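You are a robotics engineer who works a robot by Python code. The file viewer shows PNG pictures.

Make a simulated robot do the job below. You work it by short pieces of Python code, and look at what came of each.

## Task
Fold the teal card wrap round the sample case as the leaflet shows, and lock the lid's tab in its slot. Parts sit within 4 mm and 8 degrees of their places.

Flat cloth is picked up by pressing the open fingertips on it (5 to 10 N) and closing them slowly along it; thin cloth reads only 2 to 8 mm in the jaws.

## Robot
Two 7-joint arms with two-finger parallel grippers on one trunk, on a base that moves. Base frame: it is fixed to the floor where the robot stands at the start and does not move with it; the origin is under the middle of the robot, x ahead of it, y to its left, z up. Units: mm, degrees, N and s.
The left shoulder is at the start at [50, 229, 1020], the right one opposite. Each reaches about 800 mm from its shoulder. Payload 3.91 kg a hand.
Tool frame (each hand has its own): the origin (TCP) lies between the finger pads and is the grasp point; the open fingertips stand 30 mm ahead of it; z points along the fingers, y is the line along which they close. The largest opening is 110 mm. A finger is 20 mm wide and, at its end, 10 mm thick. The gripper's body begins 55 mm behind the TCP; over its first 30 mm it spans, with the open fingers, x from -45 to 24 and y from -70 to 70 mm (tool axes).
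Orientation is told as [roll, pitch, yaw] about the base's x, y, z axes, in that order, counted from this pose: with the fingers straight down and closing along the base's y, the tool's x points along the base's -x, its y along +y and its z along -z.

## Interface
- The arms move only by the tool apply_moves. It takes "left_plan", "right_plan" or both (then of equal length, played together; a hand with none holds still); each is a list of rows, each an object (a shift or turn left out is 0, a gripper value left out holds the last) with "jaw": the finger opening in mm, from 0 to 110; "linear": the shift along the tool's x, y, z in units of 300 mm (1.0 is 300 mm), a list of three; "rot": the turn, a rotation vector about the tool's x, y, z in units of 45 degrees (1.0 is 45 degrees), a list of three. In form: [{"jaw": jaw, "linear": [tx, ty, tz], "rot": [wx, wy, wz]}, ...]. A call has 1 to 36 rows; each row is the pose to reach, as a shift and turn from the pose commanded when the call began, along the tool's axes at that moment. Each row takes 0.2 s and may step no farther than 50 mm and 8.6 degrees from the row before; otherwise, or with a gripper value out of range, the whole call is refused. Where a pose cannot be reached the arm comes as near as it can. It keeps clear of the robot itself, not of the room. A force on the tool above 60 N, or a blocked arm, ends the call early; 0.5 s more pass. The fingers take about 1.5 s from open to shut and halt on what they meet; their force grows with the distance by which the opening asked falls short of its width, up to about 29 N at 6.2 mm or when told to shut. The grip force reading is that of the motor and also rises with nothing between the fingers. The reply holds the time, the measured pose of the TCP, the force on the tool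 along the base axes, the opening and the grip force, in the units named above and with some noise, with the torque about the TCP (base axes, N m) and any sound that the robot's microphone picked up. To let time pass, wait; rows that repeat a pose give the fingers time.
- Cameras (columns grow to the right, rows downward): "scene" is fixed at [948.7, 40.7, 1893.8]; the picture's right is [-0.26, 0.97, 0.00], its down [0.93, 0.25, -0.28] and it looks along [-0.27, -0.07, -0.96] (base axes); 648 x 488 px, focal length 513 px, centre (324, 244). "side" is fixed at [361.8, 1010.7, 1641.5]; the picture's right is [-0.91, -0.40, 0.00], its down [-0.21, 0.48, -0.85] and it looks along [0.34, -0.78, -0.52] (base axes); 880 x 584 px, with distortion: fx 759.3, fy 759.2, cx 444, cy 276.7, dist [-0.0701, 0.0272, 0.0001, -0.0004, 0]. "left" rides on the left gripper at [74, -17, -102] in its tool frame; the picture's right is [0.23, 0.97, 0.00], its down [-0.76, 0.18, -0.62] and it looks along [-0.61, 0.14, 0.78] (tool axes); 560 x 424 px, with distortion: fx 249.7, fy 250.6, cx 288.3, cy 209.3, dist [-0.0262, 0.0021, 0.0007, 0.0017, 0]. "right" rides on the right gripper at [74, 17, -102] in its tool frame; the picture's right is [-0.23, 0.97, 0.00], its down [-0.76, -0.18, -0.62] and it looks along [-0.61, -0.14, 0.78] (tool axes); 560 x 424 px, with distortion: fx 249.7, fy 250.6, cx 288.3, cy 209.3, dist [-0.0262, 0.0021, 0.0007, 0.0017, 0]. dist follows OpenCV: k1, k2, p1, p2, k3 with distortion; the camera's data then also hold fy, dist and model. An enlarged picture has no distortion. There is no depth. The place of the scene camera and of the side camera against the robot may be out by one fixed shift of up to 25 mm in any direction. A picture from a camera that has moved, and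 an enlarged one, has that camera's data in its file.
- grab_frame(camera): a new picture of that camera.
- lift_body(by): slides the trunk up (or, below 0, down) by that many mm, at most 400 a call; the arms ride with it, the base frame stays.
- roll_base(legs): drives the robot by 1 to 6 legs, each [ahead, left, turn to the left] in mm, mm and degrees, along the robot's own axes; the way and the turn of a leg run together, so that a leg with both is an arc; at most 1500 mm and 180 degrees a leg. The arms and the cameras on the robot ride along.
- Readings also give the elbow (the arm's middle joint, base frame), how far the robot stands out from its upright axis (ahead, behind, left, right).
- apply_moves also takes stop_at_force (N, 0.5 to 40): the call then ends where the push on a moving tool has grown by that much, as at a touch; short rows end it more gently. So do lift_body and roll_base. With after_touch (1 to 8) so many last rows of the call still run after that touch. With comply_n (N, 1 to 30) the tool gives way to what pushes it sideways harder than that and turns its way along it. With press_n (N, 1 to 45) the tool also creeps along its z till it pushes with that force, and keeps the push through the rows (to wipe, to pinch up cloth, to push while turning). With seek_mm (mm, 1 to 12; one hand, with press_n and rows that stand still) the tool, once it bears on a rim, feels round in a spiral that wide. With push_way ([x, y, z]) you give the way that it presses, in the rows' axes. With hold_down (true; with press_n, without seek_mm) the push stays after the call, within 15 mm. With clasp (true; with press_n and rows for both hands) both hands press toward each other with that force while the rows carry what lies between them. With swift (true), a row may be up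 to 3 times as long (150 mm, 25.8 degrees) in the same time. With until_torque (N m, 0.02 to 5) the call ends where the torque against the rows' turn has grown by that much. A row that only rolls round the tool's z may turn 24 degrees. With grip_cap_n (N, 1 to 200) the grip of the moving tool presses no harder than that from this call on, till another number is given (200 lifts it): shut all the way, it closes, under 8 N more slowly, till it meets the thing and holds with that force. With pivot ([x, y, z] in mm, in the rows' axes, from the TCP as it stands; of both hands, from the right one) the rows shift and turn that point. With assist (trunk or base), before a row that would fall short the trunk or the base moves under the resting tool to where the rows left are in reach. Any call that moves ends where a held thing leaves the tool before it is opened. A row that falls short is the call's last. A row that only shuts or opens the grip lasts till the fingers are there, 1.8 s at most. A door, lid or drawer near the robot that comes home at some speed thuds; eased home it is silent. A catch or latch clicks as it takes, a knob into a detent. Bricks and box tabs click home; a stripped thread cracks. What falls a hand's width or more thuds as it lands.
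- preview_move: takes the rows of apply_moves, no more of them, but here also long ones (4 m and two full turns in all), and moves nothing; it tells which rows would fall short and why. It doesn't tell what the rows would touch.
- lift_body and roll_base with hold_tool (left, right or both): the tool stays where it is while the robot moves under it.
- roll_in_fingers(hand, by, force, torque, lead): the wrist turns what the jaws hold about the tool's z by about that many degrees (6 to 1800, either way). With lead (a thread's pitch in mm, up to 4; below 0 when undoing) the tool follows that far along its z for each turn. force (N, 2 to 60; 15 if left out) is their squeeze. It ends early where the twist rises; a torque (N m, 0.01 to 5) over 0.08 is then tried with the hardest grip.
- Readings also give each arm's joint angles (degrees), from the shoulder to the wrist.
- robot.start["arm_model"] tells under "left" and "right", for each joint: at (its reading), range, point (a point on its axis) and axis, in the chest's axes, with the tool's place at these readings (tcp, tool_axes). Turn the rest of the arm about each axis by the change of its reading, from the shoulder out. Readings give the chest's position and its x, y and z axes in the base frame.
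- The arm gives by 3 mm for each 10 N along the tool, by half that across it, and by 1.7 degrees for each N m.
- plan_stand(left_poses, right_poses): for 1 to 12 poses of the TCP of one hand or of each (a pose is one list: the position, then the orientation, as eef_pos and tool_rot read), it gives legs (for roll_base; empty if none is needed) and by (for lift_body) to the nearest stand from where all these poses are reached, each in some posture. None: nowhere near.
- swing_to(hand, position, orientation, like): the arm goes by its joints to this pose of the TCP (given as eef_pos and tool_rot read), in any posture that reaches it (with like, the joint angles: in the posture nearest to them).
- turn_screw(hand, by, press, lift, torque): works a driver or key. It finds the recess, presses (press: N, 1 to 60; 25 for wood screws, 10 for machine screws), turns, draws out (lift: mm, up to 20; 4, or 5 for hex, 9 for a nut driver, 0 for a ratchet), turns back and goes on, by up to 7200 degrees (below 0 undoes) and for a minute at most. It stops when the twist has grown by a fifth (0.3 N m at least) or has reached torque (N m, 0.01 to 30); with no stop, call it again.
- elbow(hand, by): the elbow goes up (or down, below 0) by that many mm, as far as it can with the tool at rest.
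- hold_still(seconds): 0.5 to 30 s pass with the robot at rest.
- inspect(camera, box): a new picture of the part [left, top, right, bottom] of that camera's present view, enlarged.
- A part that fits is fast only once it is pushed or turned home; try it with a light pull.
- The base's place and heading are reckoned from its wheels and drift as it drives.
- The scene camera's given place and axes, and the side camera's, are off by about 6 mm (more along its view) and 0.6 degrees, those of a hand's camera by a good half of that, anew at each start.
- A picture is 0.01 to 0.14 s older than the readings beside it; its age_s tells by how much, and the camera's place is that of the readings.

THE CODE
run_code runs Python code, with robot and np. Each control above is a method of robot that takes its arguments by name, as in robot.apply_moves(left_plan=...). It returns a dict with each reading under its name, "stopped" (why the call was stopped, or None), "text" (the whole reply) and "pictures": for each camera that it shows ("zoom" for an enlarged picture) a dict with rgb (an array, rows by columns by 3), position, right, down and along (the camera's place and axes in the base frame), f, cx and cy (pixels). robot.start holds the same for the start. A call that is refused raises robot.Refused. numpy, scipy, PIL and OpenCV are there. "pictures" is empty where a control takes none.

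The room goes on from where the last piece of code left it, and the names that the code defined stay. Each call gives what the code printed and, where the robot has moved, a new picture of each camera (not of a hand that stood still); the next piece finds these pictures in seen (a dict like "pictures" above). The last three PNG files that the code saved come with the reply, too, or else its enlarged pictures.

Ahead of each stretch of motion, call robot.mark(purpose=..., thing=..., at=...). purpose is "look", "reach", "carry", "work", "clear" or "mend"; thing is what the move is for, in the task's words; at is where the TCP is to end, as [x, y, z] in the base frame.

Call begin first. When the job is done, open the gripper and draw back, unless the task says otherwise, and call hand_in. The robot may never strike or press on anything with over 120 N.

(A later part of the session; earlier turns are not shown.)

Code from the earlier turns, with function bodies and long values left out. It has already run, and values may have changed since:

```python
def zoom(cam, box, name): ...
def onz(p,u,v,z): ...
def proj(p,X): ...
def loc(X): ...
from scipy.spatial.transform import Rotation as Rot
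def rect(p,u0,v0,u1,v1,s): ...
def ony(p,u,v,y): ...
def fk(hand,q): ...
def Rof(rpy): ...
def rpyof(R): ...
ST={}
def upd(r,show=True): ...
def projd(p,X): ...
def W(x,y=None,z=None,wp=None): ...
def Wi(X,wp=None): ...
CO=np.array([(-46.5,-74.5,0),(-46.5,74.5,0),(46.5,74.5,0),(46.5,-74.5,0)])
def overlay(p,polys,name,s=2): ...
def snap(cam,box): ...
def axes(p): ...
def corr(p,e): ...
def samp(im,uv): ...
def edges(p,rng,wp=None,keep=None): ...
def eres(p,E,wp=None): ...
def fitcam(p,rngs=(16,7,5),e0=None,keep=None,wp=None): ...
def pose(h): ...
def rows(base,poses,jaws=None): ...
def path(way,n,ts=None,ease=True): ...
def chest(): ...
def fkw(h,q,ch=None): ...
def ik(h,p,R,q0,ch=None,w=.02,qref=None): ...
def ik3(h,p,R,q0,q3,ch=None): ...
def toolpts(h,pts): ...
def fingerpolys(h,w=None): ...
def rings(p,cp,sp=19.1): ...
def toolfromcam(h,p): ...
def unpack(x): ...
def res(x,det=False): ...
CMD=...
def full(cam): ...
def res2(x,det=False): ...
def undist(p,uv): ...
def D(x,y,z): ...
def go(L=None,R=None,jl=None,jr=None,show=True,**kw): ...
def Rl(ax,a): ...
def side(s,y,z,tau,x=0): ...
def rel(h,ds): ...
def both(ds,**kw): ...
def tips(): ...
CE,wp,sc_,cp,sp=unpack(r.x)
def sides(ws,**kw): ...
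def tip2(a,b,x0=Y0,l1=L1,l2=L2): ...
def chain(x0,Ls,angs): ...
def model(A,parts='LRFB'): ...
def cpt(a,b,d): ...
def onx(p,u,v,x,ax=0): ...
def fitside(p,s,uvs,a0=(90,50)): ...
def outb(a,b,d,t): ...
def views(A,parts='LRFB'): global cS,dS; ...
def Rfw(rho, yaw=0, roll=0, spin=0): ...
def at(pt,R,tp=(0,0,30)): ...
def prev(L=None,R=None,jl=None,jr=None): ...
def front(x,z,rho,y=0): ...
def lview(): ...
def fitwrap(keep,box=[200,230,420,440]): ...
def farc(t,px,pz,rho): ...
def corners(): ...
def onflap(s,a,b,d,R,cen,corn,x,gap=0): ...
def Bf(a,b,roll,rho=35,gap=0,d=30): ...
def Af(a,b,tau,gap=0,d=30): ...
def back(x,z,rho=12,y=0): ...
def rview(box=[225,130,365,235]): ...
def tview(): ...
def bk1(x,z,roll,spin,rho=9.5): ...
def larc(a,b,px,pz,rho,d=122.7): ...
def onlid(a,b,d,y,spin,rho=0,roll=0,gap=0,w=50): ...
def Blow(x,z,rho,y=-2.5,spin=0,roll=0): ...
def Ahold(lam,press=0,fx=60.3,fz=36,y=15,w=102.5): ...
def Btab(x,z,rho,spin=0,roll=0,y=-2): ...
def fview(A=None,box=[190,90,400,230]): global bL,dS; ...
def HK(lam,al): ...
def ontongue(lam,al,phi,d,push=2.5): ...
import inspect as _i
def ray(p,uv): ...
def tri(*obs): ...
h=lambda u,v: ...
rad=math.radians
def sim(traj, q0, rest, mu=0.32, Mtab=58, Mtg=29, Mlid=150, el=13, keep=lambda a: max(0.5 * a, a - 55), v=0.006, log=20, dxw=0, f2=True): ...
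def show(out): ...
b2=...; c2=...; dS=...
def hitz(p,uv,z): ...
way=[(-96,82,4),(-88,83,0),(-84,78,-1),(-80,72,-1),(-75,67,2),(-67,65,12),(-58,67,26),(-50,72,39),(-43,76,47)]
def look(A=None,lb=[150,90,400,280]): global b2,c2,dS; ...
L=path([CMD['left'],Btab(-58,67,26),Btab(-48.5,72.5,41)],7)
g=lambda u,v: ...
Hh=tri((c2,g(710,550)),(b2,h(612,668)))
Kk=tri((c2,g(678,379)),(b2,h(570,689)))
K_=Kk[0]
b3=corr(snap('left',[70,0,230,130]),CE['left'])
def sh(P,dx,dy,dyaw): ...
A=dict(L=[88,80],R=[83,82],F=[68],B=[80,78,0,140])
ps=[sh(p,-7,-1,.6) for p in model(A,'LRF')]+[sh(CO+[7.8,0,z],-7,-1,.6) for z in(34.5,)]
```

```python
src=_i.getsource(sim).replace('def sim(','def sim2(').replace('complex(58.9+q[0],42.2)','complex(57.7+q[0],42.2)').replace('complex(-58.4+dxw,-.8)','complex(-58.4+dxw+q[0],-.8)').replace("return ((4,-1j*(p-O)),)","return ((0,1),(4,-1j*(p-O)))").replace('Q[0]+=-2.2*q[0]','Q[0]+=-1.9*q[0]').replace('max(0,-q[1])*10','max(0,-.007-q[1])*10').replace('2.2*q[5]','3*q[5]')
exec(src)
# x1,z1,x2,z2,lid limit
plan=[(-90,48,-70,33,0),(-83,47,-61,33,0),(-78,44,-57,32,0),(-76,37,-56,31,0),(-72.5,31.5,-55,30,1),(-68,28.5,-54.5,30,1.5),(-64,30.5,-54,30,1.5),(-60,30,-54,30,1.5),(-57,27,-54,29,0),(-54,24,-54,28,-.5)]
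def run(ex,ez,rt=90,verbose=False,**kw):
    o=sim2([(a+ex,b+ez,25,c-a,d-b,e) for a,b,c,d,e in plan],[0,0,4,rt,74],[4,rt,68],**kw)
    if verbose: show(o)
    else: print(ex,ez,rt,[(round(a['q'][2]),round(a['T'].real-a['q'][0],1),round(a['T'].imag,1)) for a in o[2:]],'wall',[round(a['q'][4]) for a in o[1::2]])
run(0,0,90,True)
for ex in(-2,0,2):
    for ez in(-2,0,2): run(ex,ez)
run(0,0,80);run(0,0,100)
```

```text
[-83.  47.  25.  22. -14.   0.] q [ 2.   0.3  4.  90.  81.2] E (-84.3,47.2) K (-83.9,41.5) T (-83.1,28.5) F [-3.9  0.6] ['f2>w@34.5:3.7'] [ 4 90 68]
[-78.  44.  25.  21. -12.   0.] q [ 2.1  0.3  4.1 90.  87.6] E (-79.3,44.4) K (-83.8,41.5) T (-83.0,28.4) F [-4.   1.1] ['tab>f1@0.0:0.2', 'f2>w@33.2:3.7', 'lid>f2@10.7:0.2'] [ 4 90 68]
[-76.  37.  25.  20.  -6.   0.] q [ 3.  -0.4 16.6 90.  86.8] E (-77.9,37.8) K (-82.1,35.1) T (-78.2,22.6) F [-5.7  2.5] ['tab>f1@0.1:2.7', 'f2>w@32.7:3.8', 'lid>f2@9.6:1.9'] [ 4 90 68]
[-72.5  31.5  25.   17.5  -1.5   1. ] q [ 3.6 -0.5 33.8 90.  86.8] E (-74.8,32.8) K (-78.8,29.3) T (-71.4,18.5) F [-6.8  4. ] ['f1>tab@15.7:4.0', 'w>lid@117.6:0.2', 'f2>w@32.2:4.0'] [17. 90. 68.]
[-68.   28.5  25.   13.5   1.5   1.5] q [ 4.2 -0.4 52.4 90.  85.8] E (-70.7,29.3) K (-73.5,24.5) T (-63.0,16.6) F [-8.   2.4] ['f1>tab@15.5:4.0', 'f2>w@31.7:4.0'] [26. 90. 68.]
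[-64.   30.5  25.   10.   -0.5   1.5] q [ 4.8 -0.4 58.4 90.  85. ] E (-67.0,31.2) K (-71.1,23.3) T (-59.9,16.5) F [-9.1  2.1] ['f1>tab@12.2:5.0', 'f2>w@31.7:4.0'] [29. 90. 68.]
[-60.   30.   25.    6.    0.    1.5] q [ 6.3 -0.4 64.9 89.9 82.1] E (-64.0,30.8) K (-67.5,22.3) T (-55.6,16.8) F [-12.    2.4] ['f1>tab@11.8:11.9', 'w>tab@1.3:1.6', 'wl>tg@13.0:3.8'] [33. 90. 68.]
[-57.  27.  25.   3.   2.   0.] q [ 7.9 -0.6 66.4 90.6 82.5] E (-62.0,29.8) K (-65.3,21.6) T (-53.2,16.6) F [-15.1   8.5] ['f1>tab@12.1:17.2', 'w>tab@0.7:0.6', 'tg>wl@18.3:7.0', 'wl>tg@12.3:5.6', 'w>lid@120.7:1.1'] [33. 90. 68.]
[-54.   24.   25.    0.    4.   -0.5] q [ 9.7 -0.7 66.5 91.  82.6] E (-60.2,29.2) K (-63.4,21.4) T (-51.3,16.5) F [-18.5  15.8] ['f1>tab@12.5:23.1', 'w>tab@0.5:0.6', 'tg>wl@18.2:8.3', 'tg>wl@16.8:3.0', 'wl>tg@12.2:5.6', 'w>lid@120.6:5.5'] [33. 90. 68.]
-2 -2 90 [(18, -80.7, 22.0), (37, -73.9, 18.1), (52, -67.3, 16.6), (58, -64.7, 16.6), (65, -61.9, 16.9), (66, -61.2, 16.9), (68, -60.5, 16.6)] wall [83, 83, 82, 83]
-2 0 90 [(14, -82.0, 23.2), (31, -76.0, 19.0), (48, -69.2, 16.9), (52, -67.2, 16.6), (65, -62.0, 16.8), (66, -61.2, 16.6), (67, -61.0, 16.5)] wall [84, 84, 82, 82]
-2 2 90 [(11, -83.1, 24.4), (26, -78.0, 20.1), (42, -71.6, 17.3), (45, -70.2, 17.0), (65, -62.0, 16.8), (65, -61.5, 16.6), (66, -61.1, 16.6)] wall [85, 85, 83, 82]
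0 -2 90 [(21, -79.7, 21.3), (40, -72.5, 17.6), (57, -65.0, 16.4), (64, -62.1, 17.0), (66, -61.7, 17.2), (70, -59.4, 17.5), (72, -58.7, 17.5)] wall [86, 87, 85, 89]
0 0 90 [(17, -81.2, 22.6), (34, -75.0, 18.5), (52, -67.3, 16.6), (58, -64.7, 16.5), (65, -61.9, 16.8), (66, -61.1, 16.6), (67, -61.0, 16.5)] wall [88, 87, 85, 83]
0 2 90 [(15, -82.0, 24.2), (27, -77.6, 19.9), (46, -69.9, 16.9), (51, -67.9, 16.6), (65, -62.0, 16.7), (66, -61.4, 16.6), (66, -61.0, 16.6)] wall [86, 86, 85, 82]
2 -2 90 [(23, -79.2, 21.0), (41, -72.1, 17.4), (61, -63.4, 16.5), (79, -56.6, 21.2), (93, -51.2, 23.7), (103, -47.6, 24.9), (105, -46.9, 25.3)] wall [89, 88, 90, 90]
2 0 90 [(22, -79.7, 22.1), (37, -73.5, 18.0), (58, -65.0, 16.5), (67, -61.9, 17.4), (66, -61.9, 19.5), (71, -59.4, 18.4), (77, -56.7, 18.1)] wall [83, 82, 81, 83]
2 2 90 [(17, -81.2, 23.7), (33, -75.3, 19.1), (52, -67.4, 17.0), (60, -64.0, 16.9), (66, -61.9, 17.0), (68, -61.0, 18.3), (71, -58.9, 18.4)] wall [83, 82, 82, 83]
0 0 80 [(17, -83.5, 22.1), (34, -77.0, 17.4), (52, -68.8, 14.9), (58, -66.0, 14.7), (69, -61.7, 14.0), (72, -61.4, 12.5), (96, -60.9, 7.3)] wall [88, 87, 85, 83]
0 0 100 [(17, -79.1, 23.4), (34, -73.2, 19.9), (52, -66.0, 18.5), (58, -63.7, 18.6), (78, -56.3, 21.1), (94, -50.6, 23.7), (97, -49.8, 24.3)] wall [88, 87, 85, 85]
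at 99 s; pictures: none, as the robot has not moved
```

```python
plan=[(-90,48,-70,32,1.6),(-82,49,-59,32,1.6),(-75,46,-54,32,1.6),(-73,37,-53,33,1.6),(-69.5,31.5,-52,34,1.6),(-65.5,29.5,-51.5,35,1.6),(-61,29,-51,36,1.6),(-57,28,-51,35,1.6),(-54,25,-51,30,0),(-52.5,24,-51,28,-.5)]
def run(ex,ez,rt=92,verbose=False,rho=33,**kw):
    o=sim2([(a+ex,b+ez,rho,c-a,d-b,e) for a,b,c,d,e in plan],[0,1.6,4,rt,74],[4,rt,68],**kw)
    if verbose: show(o)
    else: print(ex,ez,rt,[(round(a['q'][2]),round(a['T'].real-a['q'][0],1),round(a['T'].imag,1)) for a in o[3:]],'lid',[round(a['H'].imag,1) for a in o[4:7]],'wall',[round(a['q'][4]) for a in o[1::2]])
run(0,0,92,True)
for ex in(-2,0,2):
    for ez in(-2,0,2): run(ex,ez)
for rt in(80,85,88,96,100): run(0,0,rt)
```

```text
[-82.   49.   33.   23.  -17.    1.6] q [ 2.1  1.9  4.  92.  84.2] E (-83.3,49.3) K (-83.8,45.5) T (-82.9,32.5) F [-4.   0.8] ['f2>w@33.3:3.9'] [ 4 92 68]
[-75.   46.   33.   21.  -14.    1.6] q [ 2.9  1.3  9.8 92.  90.5] E (-76.8,46.5) K (-82.8,41.8) T (-80.4,28.9) F [-5.5  1.4] ['tab>f1@0.1:1.6', 'f2>w@33.3:4.2'] [ 4 92 68]
[-73.   37.   33.   20.   -4.    1.6] q [ 3.5  0.4 29.1 92.  90.5] E (-75.2,36.8) K (-79.9,33.0) T (-73.2,21.7) F [-6.7 -0.5] ['tab>f1@0.1:2.8', 'f2>w@33.6:3.9', 'lid>f2@11.3:2.9'] [15. 92. 68.]
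[-69.5  31.5  33.   17.5   2.5   1.6] q [ 4.3  0.7 49.8 92.  90.1] E (-72.2,31.4) K (-74.4,27.8) T (-64.2,19.6) F [-8.2 -0.4] ['f1>tab@16.8:3.6', 'f2>w@34.7:3.6', 'lid>f2@10.8:3.6'] [25. 92. 68.]
[-65.5  29.5  33.   14.    5.5   1.6] q [ 4.6  1.2 65.8 92.  90.1] E (-68.4,29.4) K (-69.4,25.7) T (-57.4,20.5) F [-8.7 -0.3] ['f1>tab@17.3:3.5', 'f2>w@35.7:3.5', 'lid>f2@10.8:3.1'] [33. 92. 68.]
[-61.   29.   33.   10.    7.    1.6] q [ 4.9  1.7 80.6 92.  90.2] E (-64.1,28.9) K (-64.1,25.1) T (-51.2,23.1) F [-9.2 -0.4] ['f1>tab@17.4:3.5', 'f2>w@36.7:3.4', 'lid>f2@10.9:2.8'] [40. 92. 68.]
[-57.   28.   33.    6.    7.    1.6] q [ 4.8  1.2 93.6 85.4 90.4] E (-60.1,27.7) K (-59.3,23.9) T (-46.2,23.4) F [-9.2 -1. ] ['f1>tab@17.2:5.9', 'wu>tg@5.1:2.2', 'wu>tg@6.6:0.7', 'f2>w@35.5:2.8', 'lid>f2@11.2:0.6'] [47. 92. 68.]
[-54.  25.  33.   3.   5.  -0.] q [  4.7   0.2 103.4  92.   90.6] E (-57.0,25.6) K (-55.5,22.2) T (-42.8,25.6) F [-9.   1.8] ['f1>tab@17.3:3.4', 'f2>w@31.4:5.5'] [52. 92. 68.]
[-52.5  24.   33.    1.5   4.   -0.5] q [  5.   -0.  105.   92.   90.5] E (-55.7,24.2) K (-54.6,21.9) T (-42.0,25.7) F [-9.5  0.5] ['f1>tab@18.5:9.1', 'tab>w@22.9:6.1'] [52. 92. 68.]
-2 -2 92 [(45, -70.0, 17.4), (59, -64.2, 17.0), (76, -57.4, 19.5), (92, -51.4, 23.0), (100, -48.6, 24.4), (102, -47.9, 24.3)] lid [41.3, 42.7, 43.2] wall [87, 89, 89, 89]
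-2 0 92 [(40, -72.2, 18.1), (55, -66.0, 17.7), (74, -58.5, 20.4), (91, -52.0, 23.7), (101, -48.3, 24.6), (101, -48.3, 24.0)] lid [42.1, 43.8, 44.5] wall [88, 88, 88, 89]
-2 2 92 [(42, -71.9, 20.3), (58, -65.3, 20.2), (76, -57.9, 22.7), (88, -53.3, 22.7), (102, -48.0, 25.4), (100, -48.5, 24.1)] lid [44.6, 46.1, 45.4] wall [89, 88, 89, 89]
0 -2 92 [(49, -68.6, 17.5), (65, -62.0, 18.5), (80, -56.1, 21.1), (94, -50.8, 24.1), (102, -47.9, 25.1), (105, -47.1, 25.3)] lid [42.7, 43.8, 44.1] wall [91, 90, 90, 91]
0 0 92 [(50, -68.5, 19.6), (66, -62.0, 20.5), (81, -56.0, 23.1), (94, -51.0, 23.4), (103, -47.6, 25.6), (105, -47.0, 25.7)] lid [44.7, 45.8, 44.9] wall [91, 90, 90, 91]
0 2 92 [(52, -68.2, 21.7), (67, -61.7, 22.3), (80, -56.5, 22.9), (92, -52.0, 22.7), (105, -47.3, 26.5), (105, -47.1, 25.7)] lid [46.4, 46.8, 45.4] wall [91, 90, 90, 91]
2 -2 92 [(51, -67.7, 17.8), (67, -61.2, 19.0), (81, -55.5, 21.6), (94, -50.6, 24.0), (103, -47.7, 25.3), (105, -47.0, 25.5)] lid [43.0, 44.1, 44.2] wall [91, 91, 91, 91]
2 0 92 [(52, -67.6, 19.8), (68, -61.2, 21.0), (82, -55.6, 23.1), (94, -50.9, 23.2), (104, -47.4, 26.0), (105, -46.9, 26.0)] lid [45.1, 45.9, 45.0] wall [91, 91, 91, 91]
2 2 92 [(60, -64.9, 22.3), (74, -59.1, 23.1), (83, -55.7, 22.1), (93, -51.2, 22.7), (103, -47.6, 26.2), (99, -49.1, 25.1)] lid [47.2, 46.9, 45.0] wall [86, 87, 87, 88]
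0 0 80 [(50, -70.5, 17.6), (66, -63.3, 18.2), (81, -56.7, 20.4), (94, -51.1, 22.2), (103, -47.1, 22.9), (105, -46.5, 23.0)] lid [44.7, 45.8, 45.5] wall [91, 90, 90, 91]
0 0 85 [(50, -69.6, 18.4), (66, -62.7, 19.1), (81, -56.4, 21.5), (94, -51.0, 22.7), (103, -47.2, 24.1), (105, -46.7, 24.2)] lid [44.7, 45.8, 45.2] wall [91, 90, 90, 91]
0 0 88 [(50, -69.1, 18.9), (66, -62.4, 19.7), (81, -56.2, 22.2), (94, -51.0, 23.0), (103, -47.3, 24.8), (105, -46.8, 24.8)] lid [44.7, 45.8, 45.1] wall [91, 90, 90, 91]
0 0 96 [(50, -68.0, 20.3), (66, -61.6, 21.4), (80, -56.1, 23.2), (93, -51.1, 23.7), (103, -47.8, 26.5), (105, -47.3, 26.5)] lid [44.7, 45.6, 44.6] wall [91, 90, 90, 91]
0 0 100 [(50, -67.5, 21.1), (66, -61.4, 22.3), (80, -56.1, 23.3), (93, -51.3, 24.0), (104, -48.1, 27.3), (105, -47.7, 27.4)] lid [44.7, 45.4, 44.4] wall [91, 90, 90, 91]
at 99 s; pictures: none, as the robot has not moved
```

```python
def B2(x1,z1,x2,z2,rho,y2=53):
    d=56.5;roll=np.degrees(np.arcsin((z2-z1)/d));spin=-np.degrees(np.arcsin((x2-x1)/d/np.cos(np.radians(roll))))
    return at((x2,y2,z2),Rfw(rho,0,roll,spin),(-10,32,30))
wL=[CMD['left'],B2(-80,66,-74,61,33,56),B2(-102,54,-88,42,25),B2(-104,47,-86,31,24),B2(-91,48,-70,32,28)]
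wR=[CMD['right'],Ahold(22,y=16),Ahold(13,y=21),Ahold(8,y=24),Ahold(5,y=25)]
ts=[0,3.5,7,9,12.5]
L=path(wL,14,ts);R=path(wR,14,ts)
print(prev(L,R,None,None))
rest=[B2(a,b,c,d,33) for a,b,c,d,e in plan[1:]]
print(prev(L+rest,R+[Ahold(1.6,y=25)]*len(rest),None,None))
for p,R_ in L: print(np.round(Wi(p+R_@[-10,-24,30])),np.round(Wi(p+R_@[-10,34,30])),np.round(Wi(p+R_@[10,34,30])),np.round(Wi(p+R_@[-10,24,30])))
```

```text
every row is in reach
every row is in reach
[-53.   3.  72.] [-52.  61.  71.] [-67.  61.  59.] [-52.  51.  72.]
[-61.   2.  71.] [-59.  60.  69.] [-74.  60.  57.] [-59.  50.  69.]
[-70.   1.  69.] [-66.  59.  66.] [-82.  59.  54.] [-67.  49.  66.]
[-78.   1.  67.] [-72.  58.  62.] [-89.  59.  51.] [-73.  48.  63.]
[-85.   0.  64.] [-77.  57.  57.] [-95.  58.  47.] [-79.  47.  59.]
[-93.  -0.  61.] [-83.  56.  52.] [-100.   58.   42.] [-84.  46.  53.]
[-99.  -0.  57.] [-86.  55.  46.] [-104.   58.   37.] [-89.  46.  48.]
[-102.    0.   53.] [-87.  55.  40.] [-105.   58.   32.] [-90.  45.  42.]
[-103.    2.   48.] [-86.  55.  33.] [-104.   59.   25.] [-89.  46.  36.]
[-103.    2.   47.] [-85.  55.  30.] [-103.   59.   23.] [-88.  46.  33.]
[-101.    3.   47.] [-81.  55.  31.] [-99.  59.  22.] [-85.  46.  33.]
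[-97.   3.  47.] [-76.  55.  31.] [-94.  59.  22.] [-80.  46.  34.]
[-93.   3.  48.] [-72.  55.  31.] [-89.  59.  22.] [-75.  46.  34.]
[-91.   3.  48.] [-69.  55.  31.] [-87.  59.  22.] [-73.  46.  34.]
at 99 s; pictures: scene, side
```

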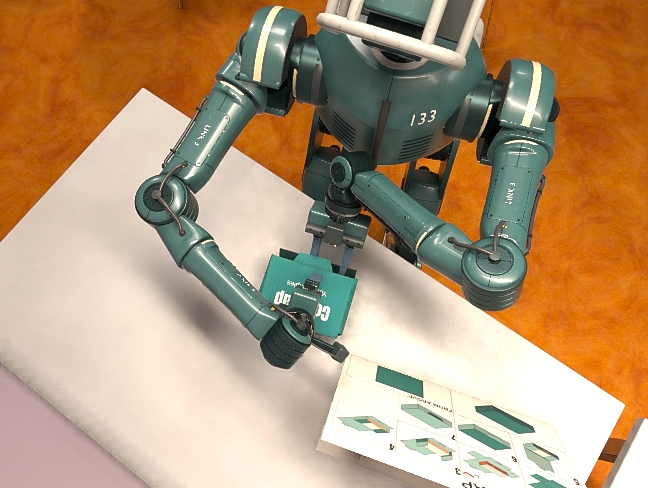

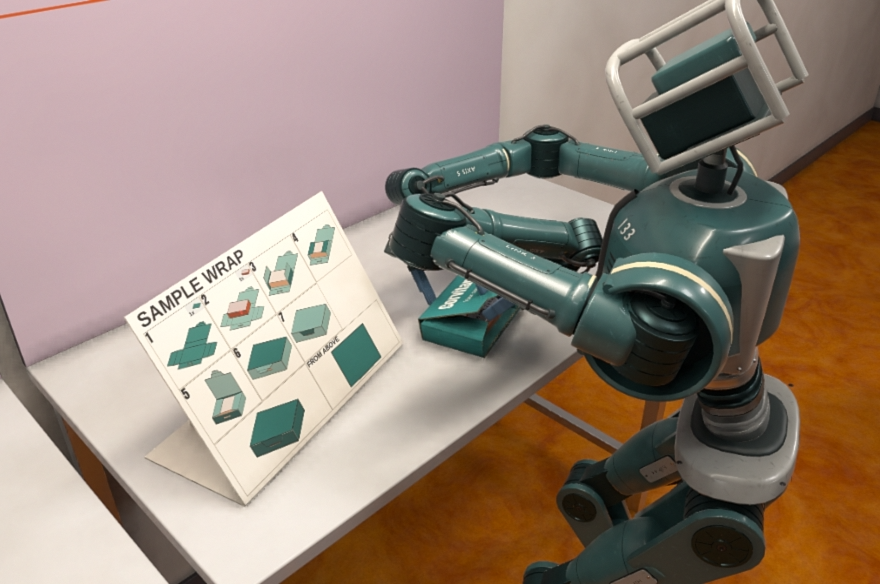

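```python
robot.mark(purpose='work',thing='front wall and lid of the card wrap',at=L[-1][0].tolist())
go(L,R)
def fing(): print('f1',Wi(toolpts('left',[(-10,-24.5,30)])),'f2',Wi(toolpts('left',[(-10,32,30)])),'A far',Wi(toolpts('right',[(0,ST['right_grip_width']/2,30),(0,-ST['right_grip_width']/2,30)])))
fing()
look(dict(L=[85,90],F=[74],B=[90,85,4,92]),lb=[140,60,420,270])
```

```text
t 103.3 stopped: None {}
  left tip [-91.47  26.27  38.15] cmd [-90.55  26.9   36.56] [-18.5, -26.4, -16.5] F [-0.6, -0.3, -0.5] M [-0.03, 0.01, 0.01] jaw 47.4 0.0
  right tip [10.02 23.71 42.4 ] cmd [ 9.65 25.   44.35] [-9.0, -0.2, -92.0] F [1.0, -0.7, 0.3] M [0.03, 0.05, 0.05] jaw 102.5 0.1
f1 [[-91.74   2.4   49.56]] f2 [[-71.07  52.46  33.5 ]] A far [[ 60.64  24.14  34.38]
 [-40.59  23.28  50.42]]
at 103 s; pictures: scene, right, left, side, c.png, a.png, b.png
```

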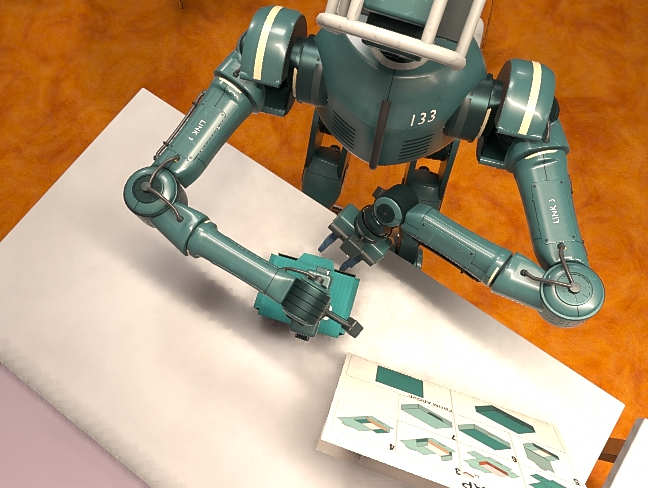

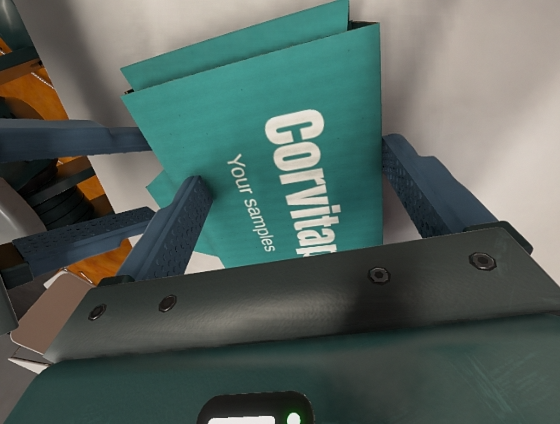

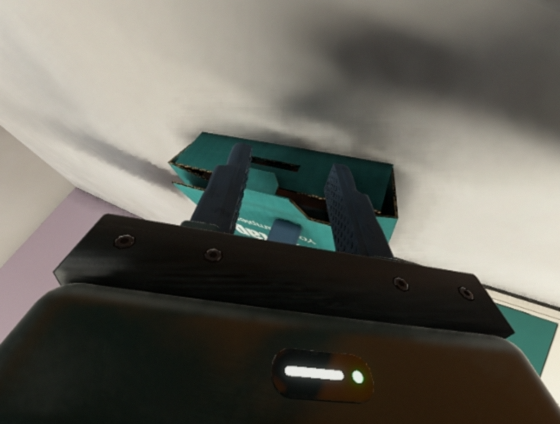

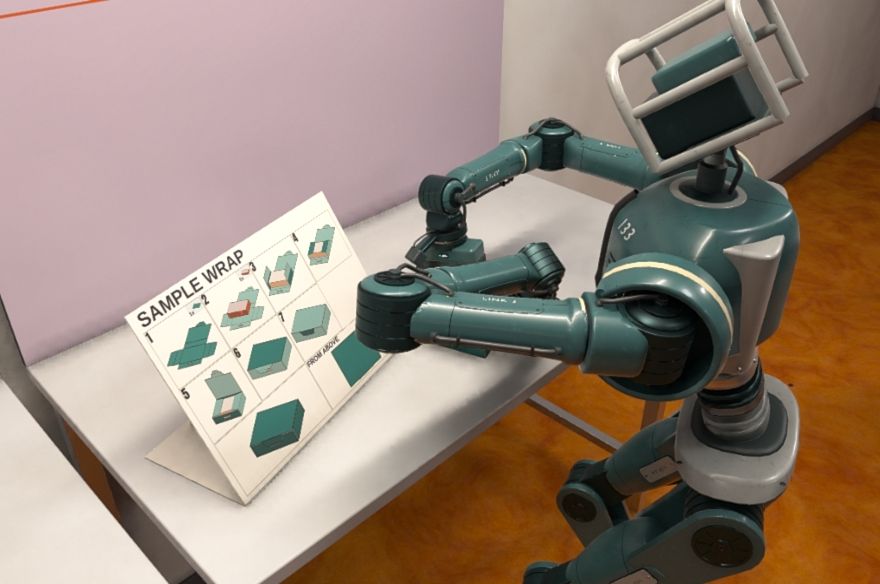

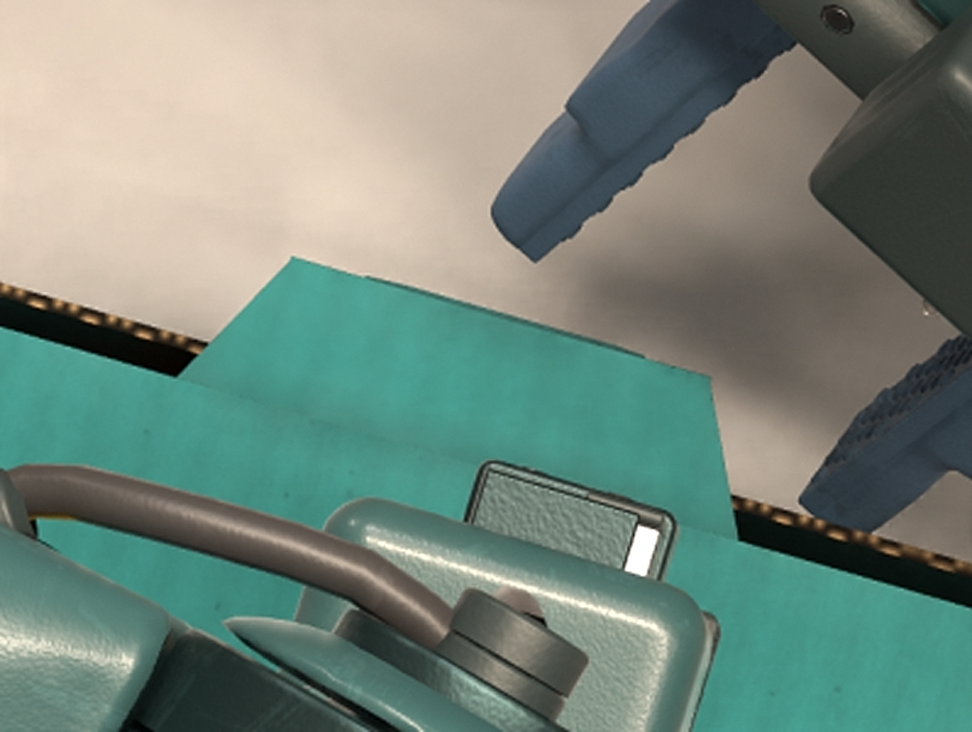

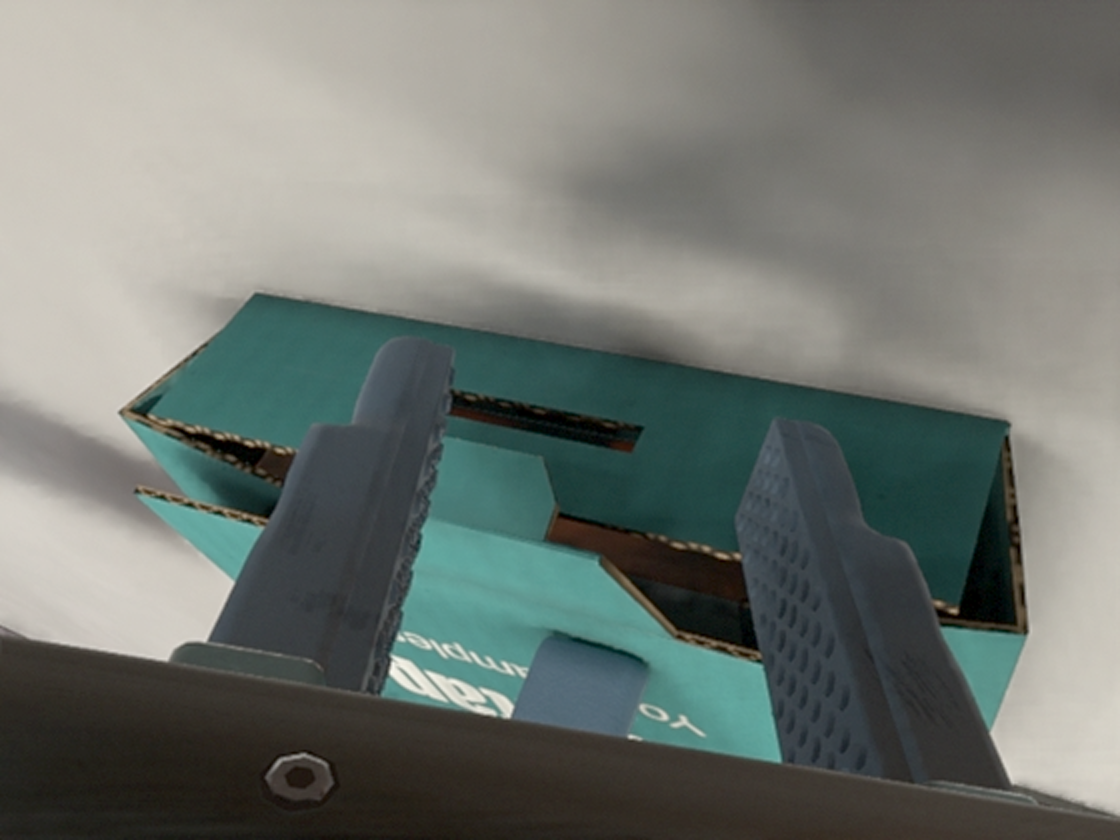

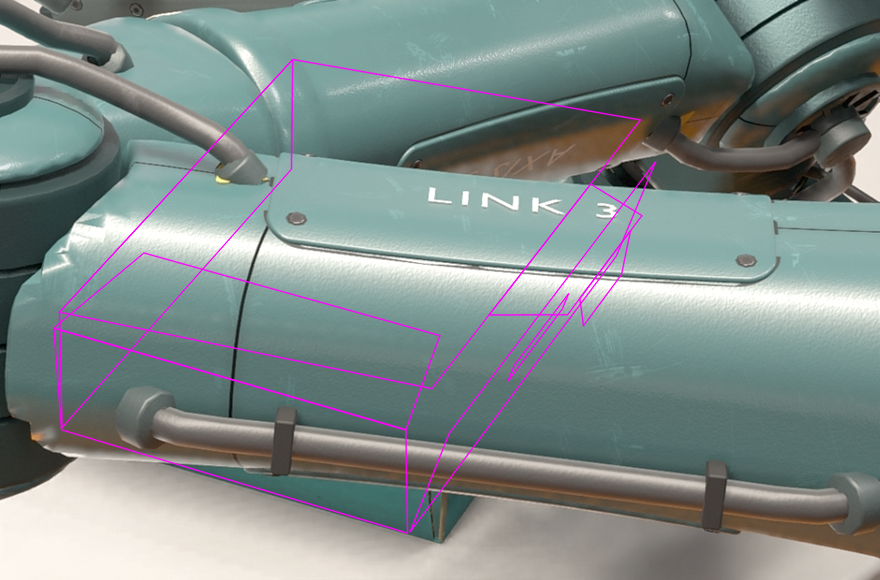

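```python
for n,a,b in [('tab hinge L',(738,541),(672,637)),('knuckle L',(711,377),(598,558)),('tg base L',(645,356),(546,541)),('tg tip L',(612,346),(543,458))]:
    print(n,tri((c2,g(*a)),(b2,h(*b))))
print('front hinge',hitz(b2,h(255,293),-1.6),hitz(b2,h(1008,421),-1.6),hitz(dS,(441,542),-1.6))
print('fw top',hitz(b2,h(146,414),40),hitz(b2,h(960,608),40))
print('side tops',hitz(b2,h(120,412),38.5),hitz(b2,h(1027,632),38.5))
cS=corr(snap('scene',[245,240,375,345]),CE['scene']);overlay(cS,[],'c.png')
r3=corr(snap('right',[100,0,420,240]),CE['right']);overlay(r3,[],'b.png')
print(ST['text'])
```

```text
tab hinge L (array([-61.4 ,  39.24,  52.49]), array([0.4, 0.4]))
knuckle L (array([-81.95,  29.28,  53.21]), array([0.1, 0.1]))
tg base L (array([-82.13,  19.98,  52.67]), array([0.1, 0.1]))
tg tip L (array([-85.39,  14.31,  39.75]), array([0.1, 0.1]))
front hinge [-65.63 -82.96  -1.6 ] [-67.77  80.98  -1.6 ] [-68.18  81.13  -1.6 ]
fw top [-70.22 -80.59  40.  ] [-71.64  81.28  40.  ]
side tops [-66.14 -92.03  38.5 ] [-67.18  91.37  38.5 ]
time_s: 103.3
left_eef_pos: [685.6, -23.8, 915.2]
left_tool_rot: [-18.5, -26.4, -16.5]
left_wrist_force: [-0.6, -0.3, -0.5]
left_moment: [-0.03, 0.01, 0.01]
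left_grip_width: 47.4
left_finger_force: 0.0
left_joint angles: [94.9, 23.0, -104.6, 136.8, -126.8, 64.3, -76.9]
left_elbow: [727.8, 333.1, 1138.9]
right_eef_pos: [801.0, -43.6, 923.6]
right_tool_rot: [-9.0, -0.2, -92.0]
right_wrist_force: [1.0, -0.7, 0.3]
right_moment: [0.03, 0.05, 0.05]
right_grip_width: 102.5
right_finger_force: 0.1
right_joint angles: [88.9, 22.2, -90.0, 96.3, -82.4, 92.0, -13.6]
right_elbow: [729.7, -327.1, 1113.8]
left joints allow a turn about the tool's z of: [170.0, -310.0]
right joints allow a turn about the tool's z of: [190.0, -150.0]
trunk travel left (down, up): [-340.0, 163.0]
robot x, y, heading: [383.8, -0.3, -0.2]
stands out: [493.0, 295.0, 398.0, 382.0]
chest position: [384.3, 0.1, 1120.3]
chest axes: [[1.0, 0.001, 0.0001], [-0.001, 1.0, 0.0], [-0.0001, 0.0, 1.0]]
at 103 s; pictures: c.png, b.png
```

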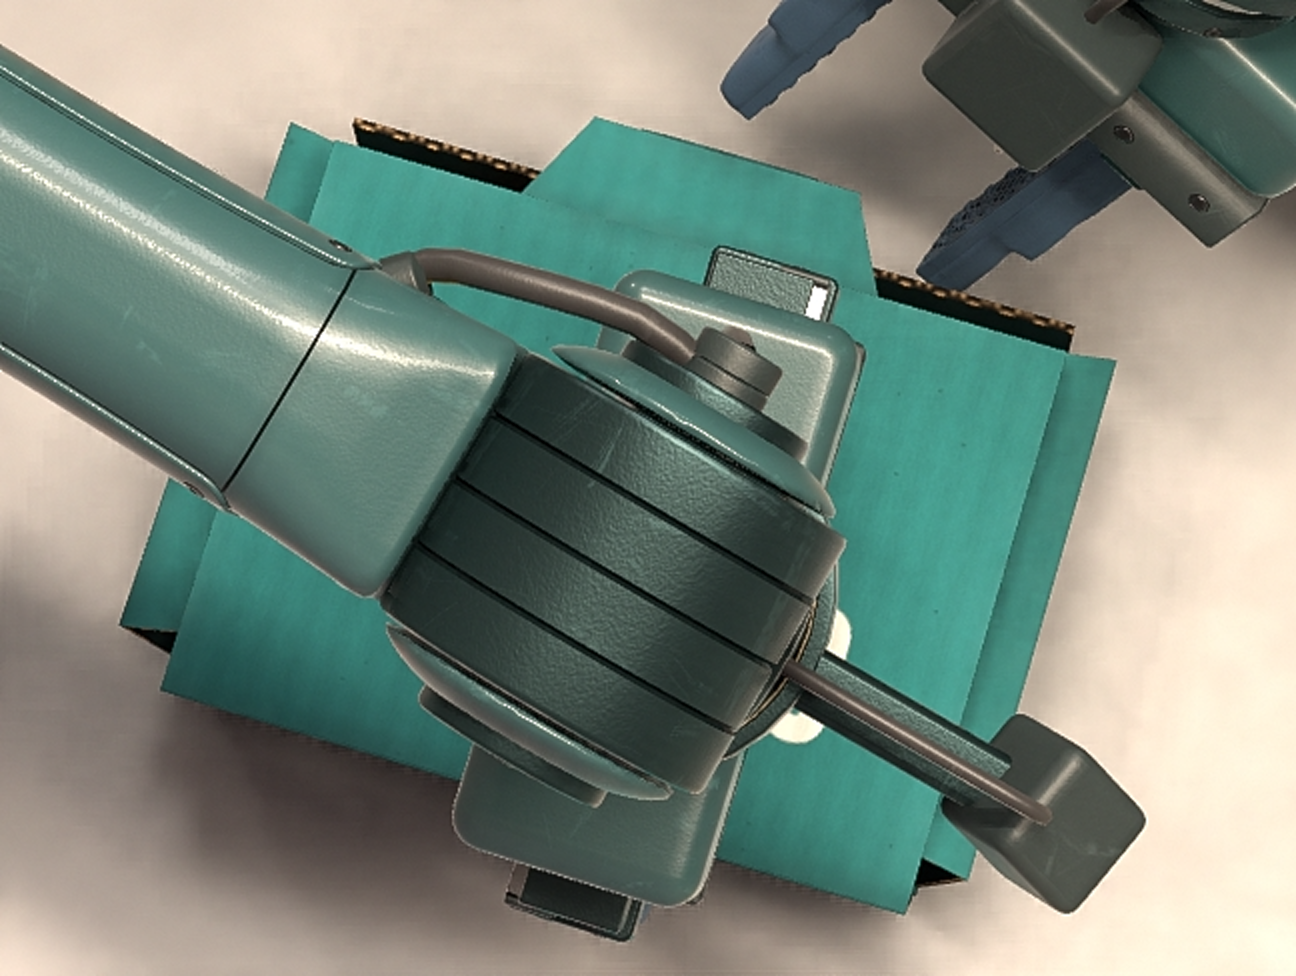

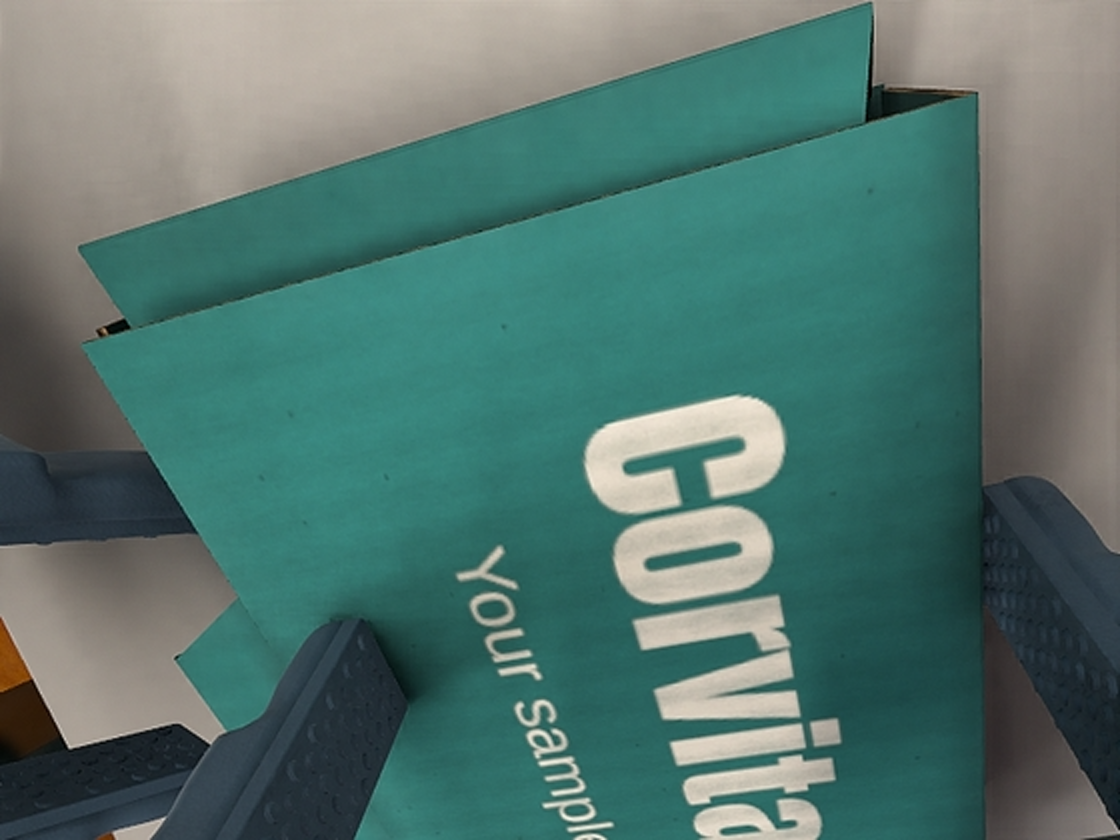

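```python
wL=[CMD['left'],B2(-87,50,-66,33,30),B2(-77,49.5,-56,33,33)]
wR=[CMD['right'],Ahold(3.7,y=25,fx=59.5),Ahold(3.6,y=25,fx=56)]
L=path(wL,7,[0,2.5,7]);R=path(wR,7,[0,2.5,7])
t=prev(L,R,None,None);print(t)
if 'short' not in t:
    robot.mark(purpose='work',thing='front and back wall of the card wrap',at=L[-1][0].tolist())
    go(L,R);fing()
    def look2(lb=[140,60,420,270]):
        global b2,c2,r3
        c2=corr(snap('scene',[245,240,375,345]),CE['scene']);overlay(c2,[],'c.png')
        b2=corr(snap('left',lb),CE['left']);b2['rgb']=np.uint8(255*(b2['rgb']/255)**.65);overlay(b2,[],'a.png')
        r3=corr(snap('right',[80,0,420,260]),CE['right']);r3['rgb']=np.uint8(255*(r3['rgb']/255)**.75);overlay(r3,[],'b.png')
    look2()
```

```text
every row is in reach
t 105.1 stopped: None {}
  left tip [-79.65  25.04  37.62] cmd [-76.24  26.59  37.14] [-20.2, -30.7, -14.7] F [-5.1, 1.8, 0.9] M [-0.01, 0.11, 0.04] jaw 47.8 0.0
  right tip [ 5.42 23.51 42.76] cmd [ 5.2  25.   43.27] [-7.1, 0.2, -92.4] F [4.9, -0.1, -1.3] M [0.0, -0.19, -0.02] jaw 103.4 2.5
f1 [[-80.32   1.66  50.  ]] f2 [[-59.4   51.39  33.23]] A far [[ 56.72  23.64  36.37]
 [-45.88  23.38  49.15]]
at 105 s; pictures: scene, right, left, side, c.png, a.png, b.png
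```

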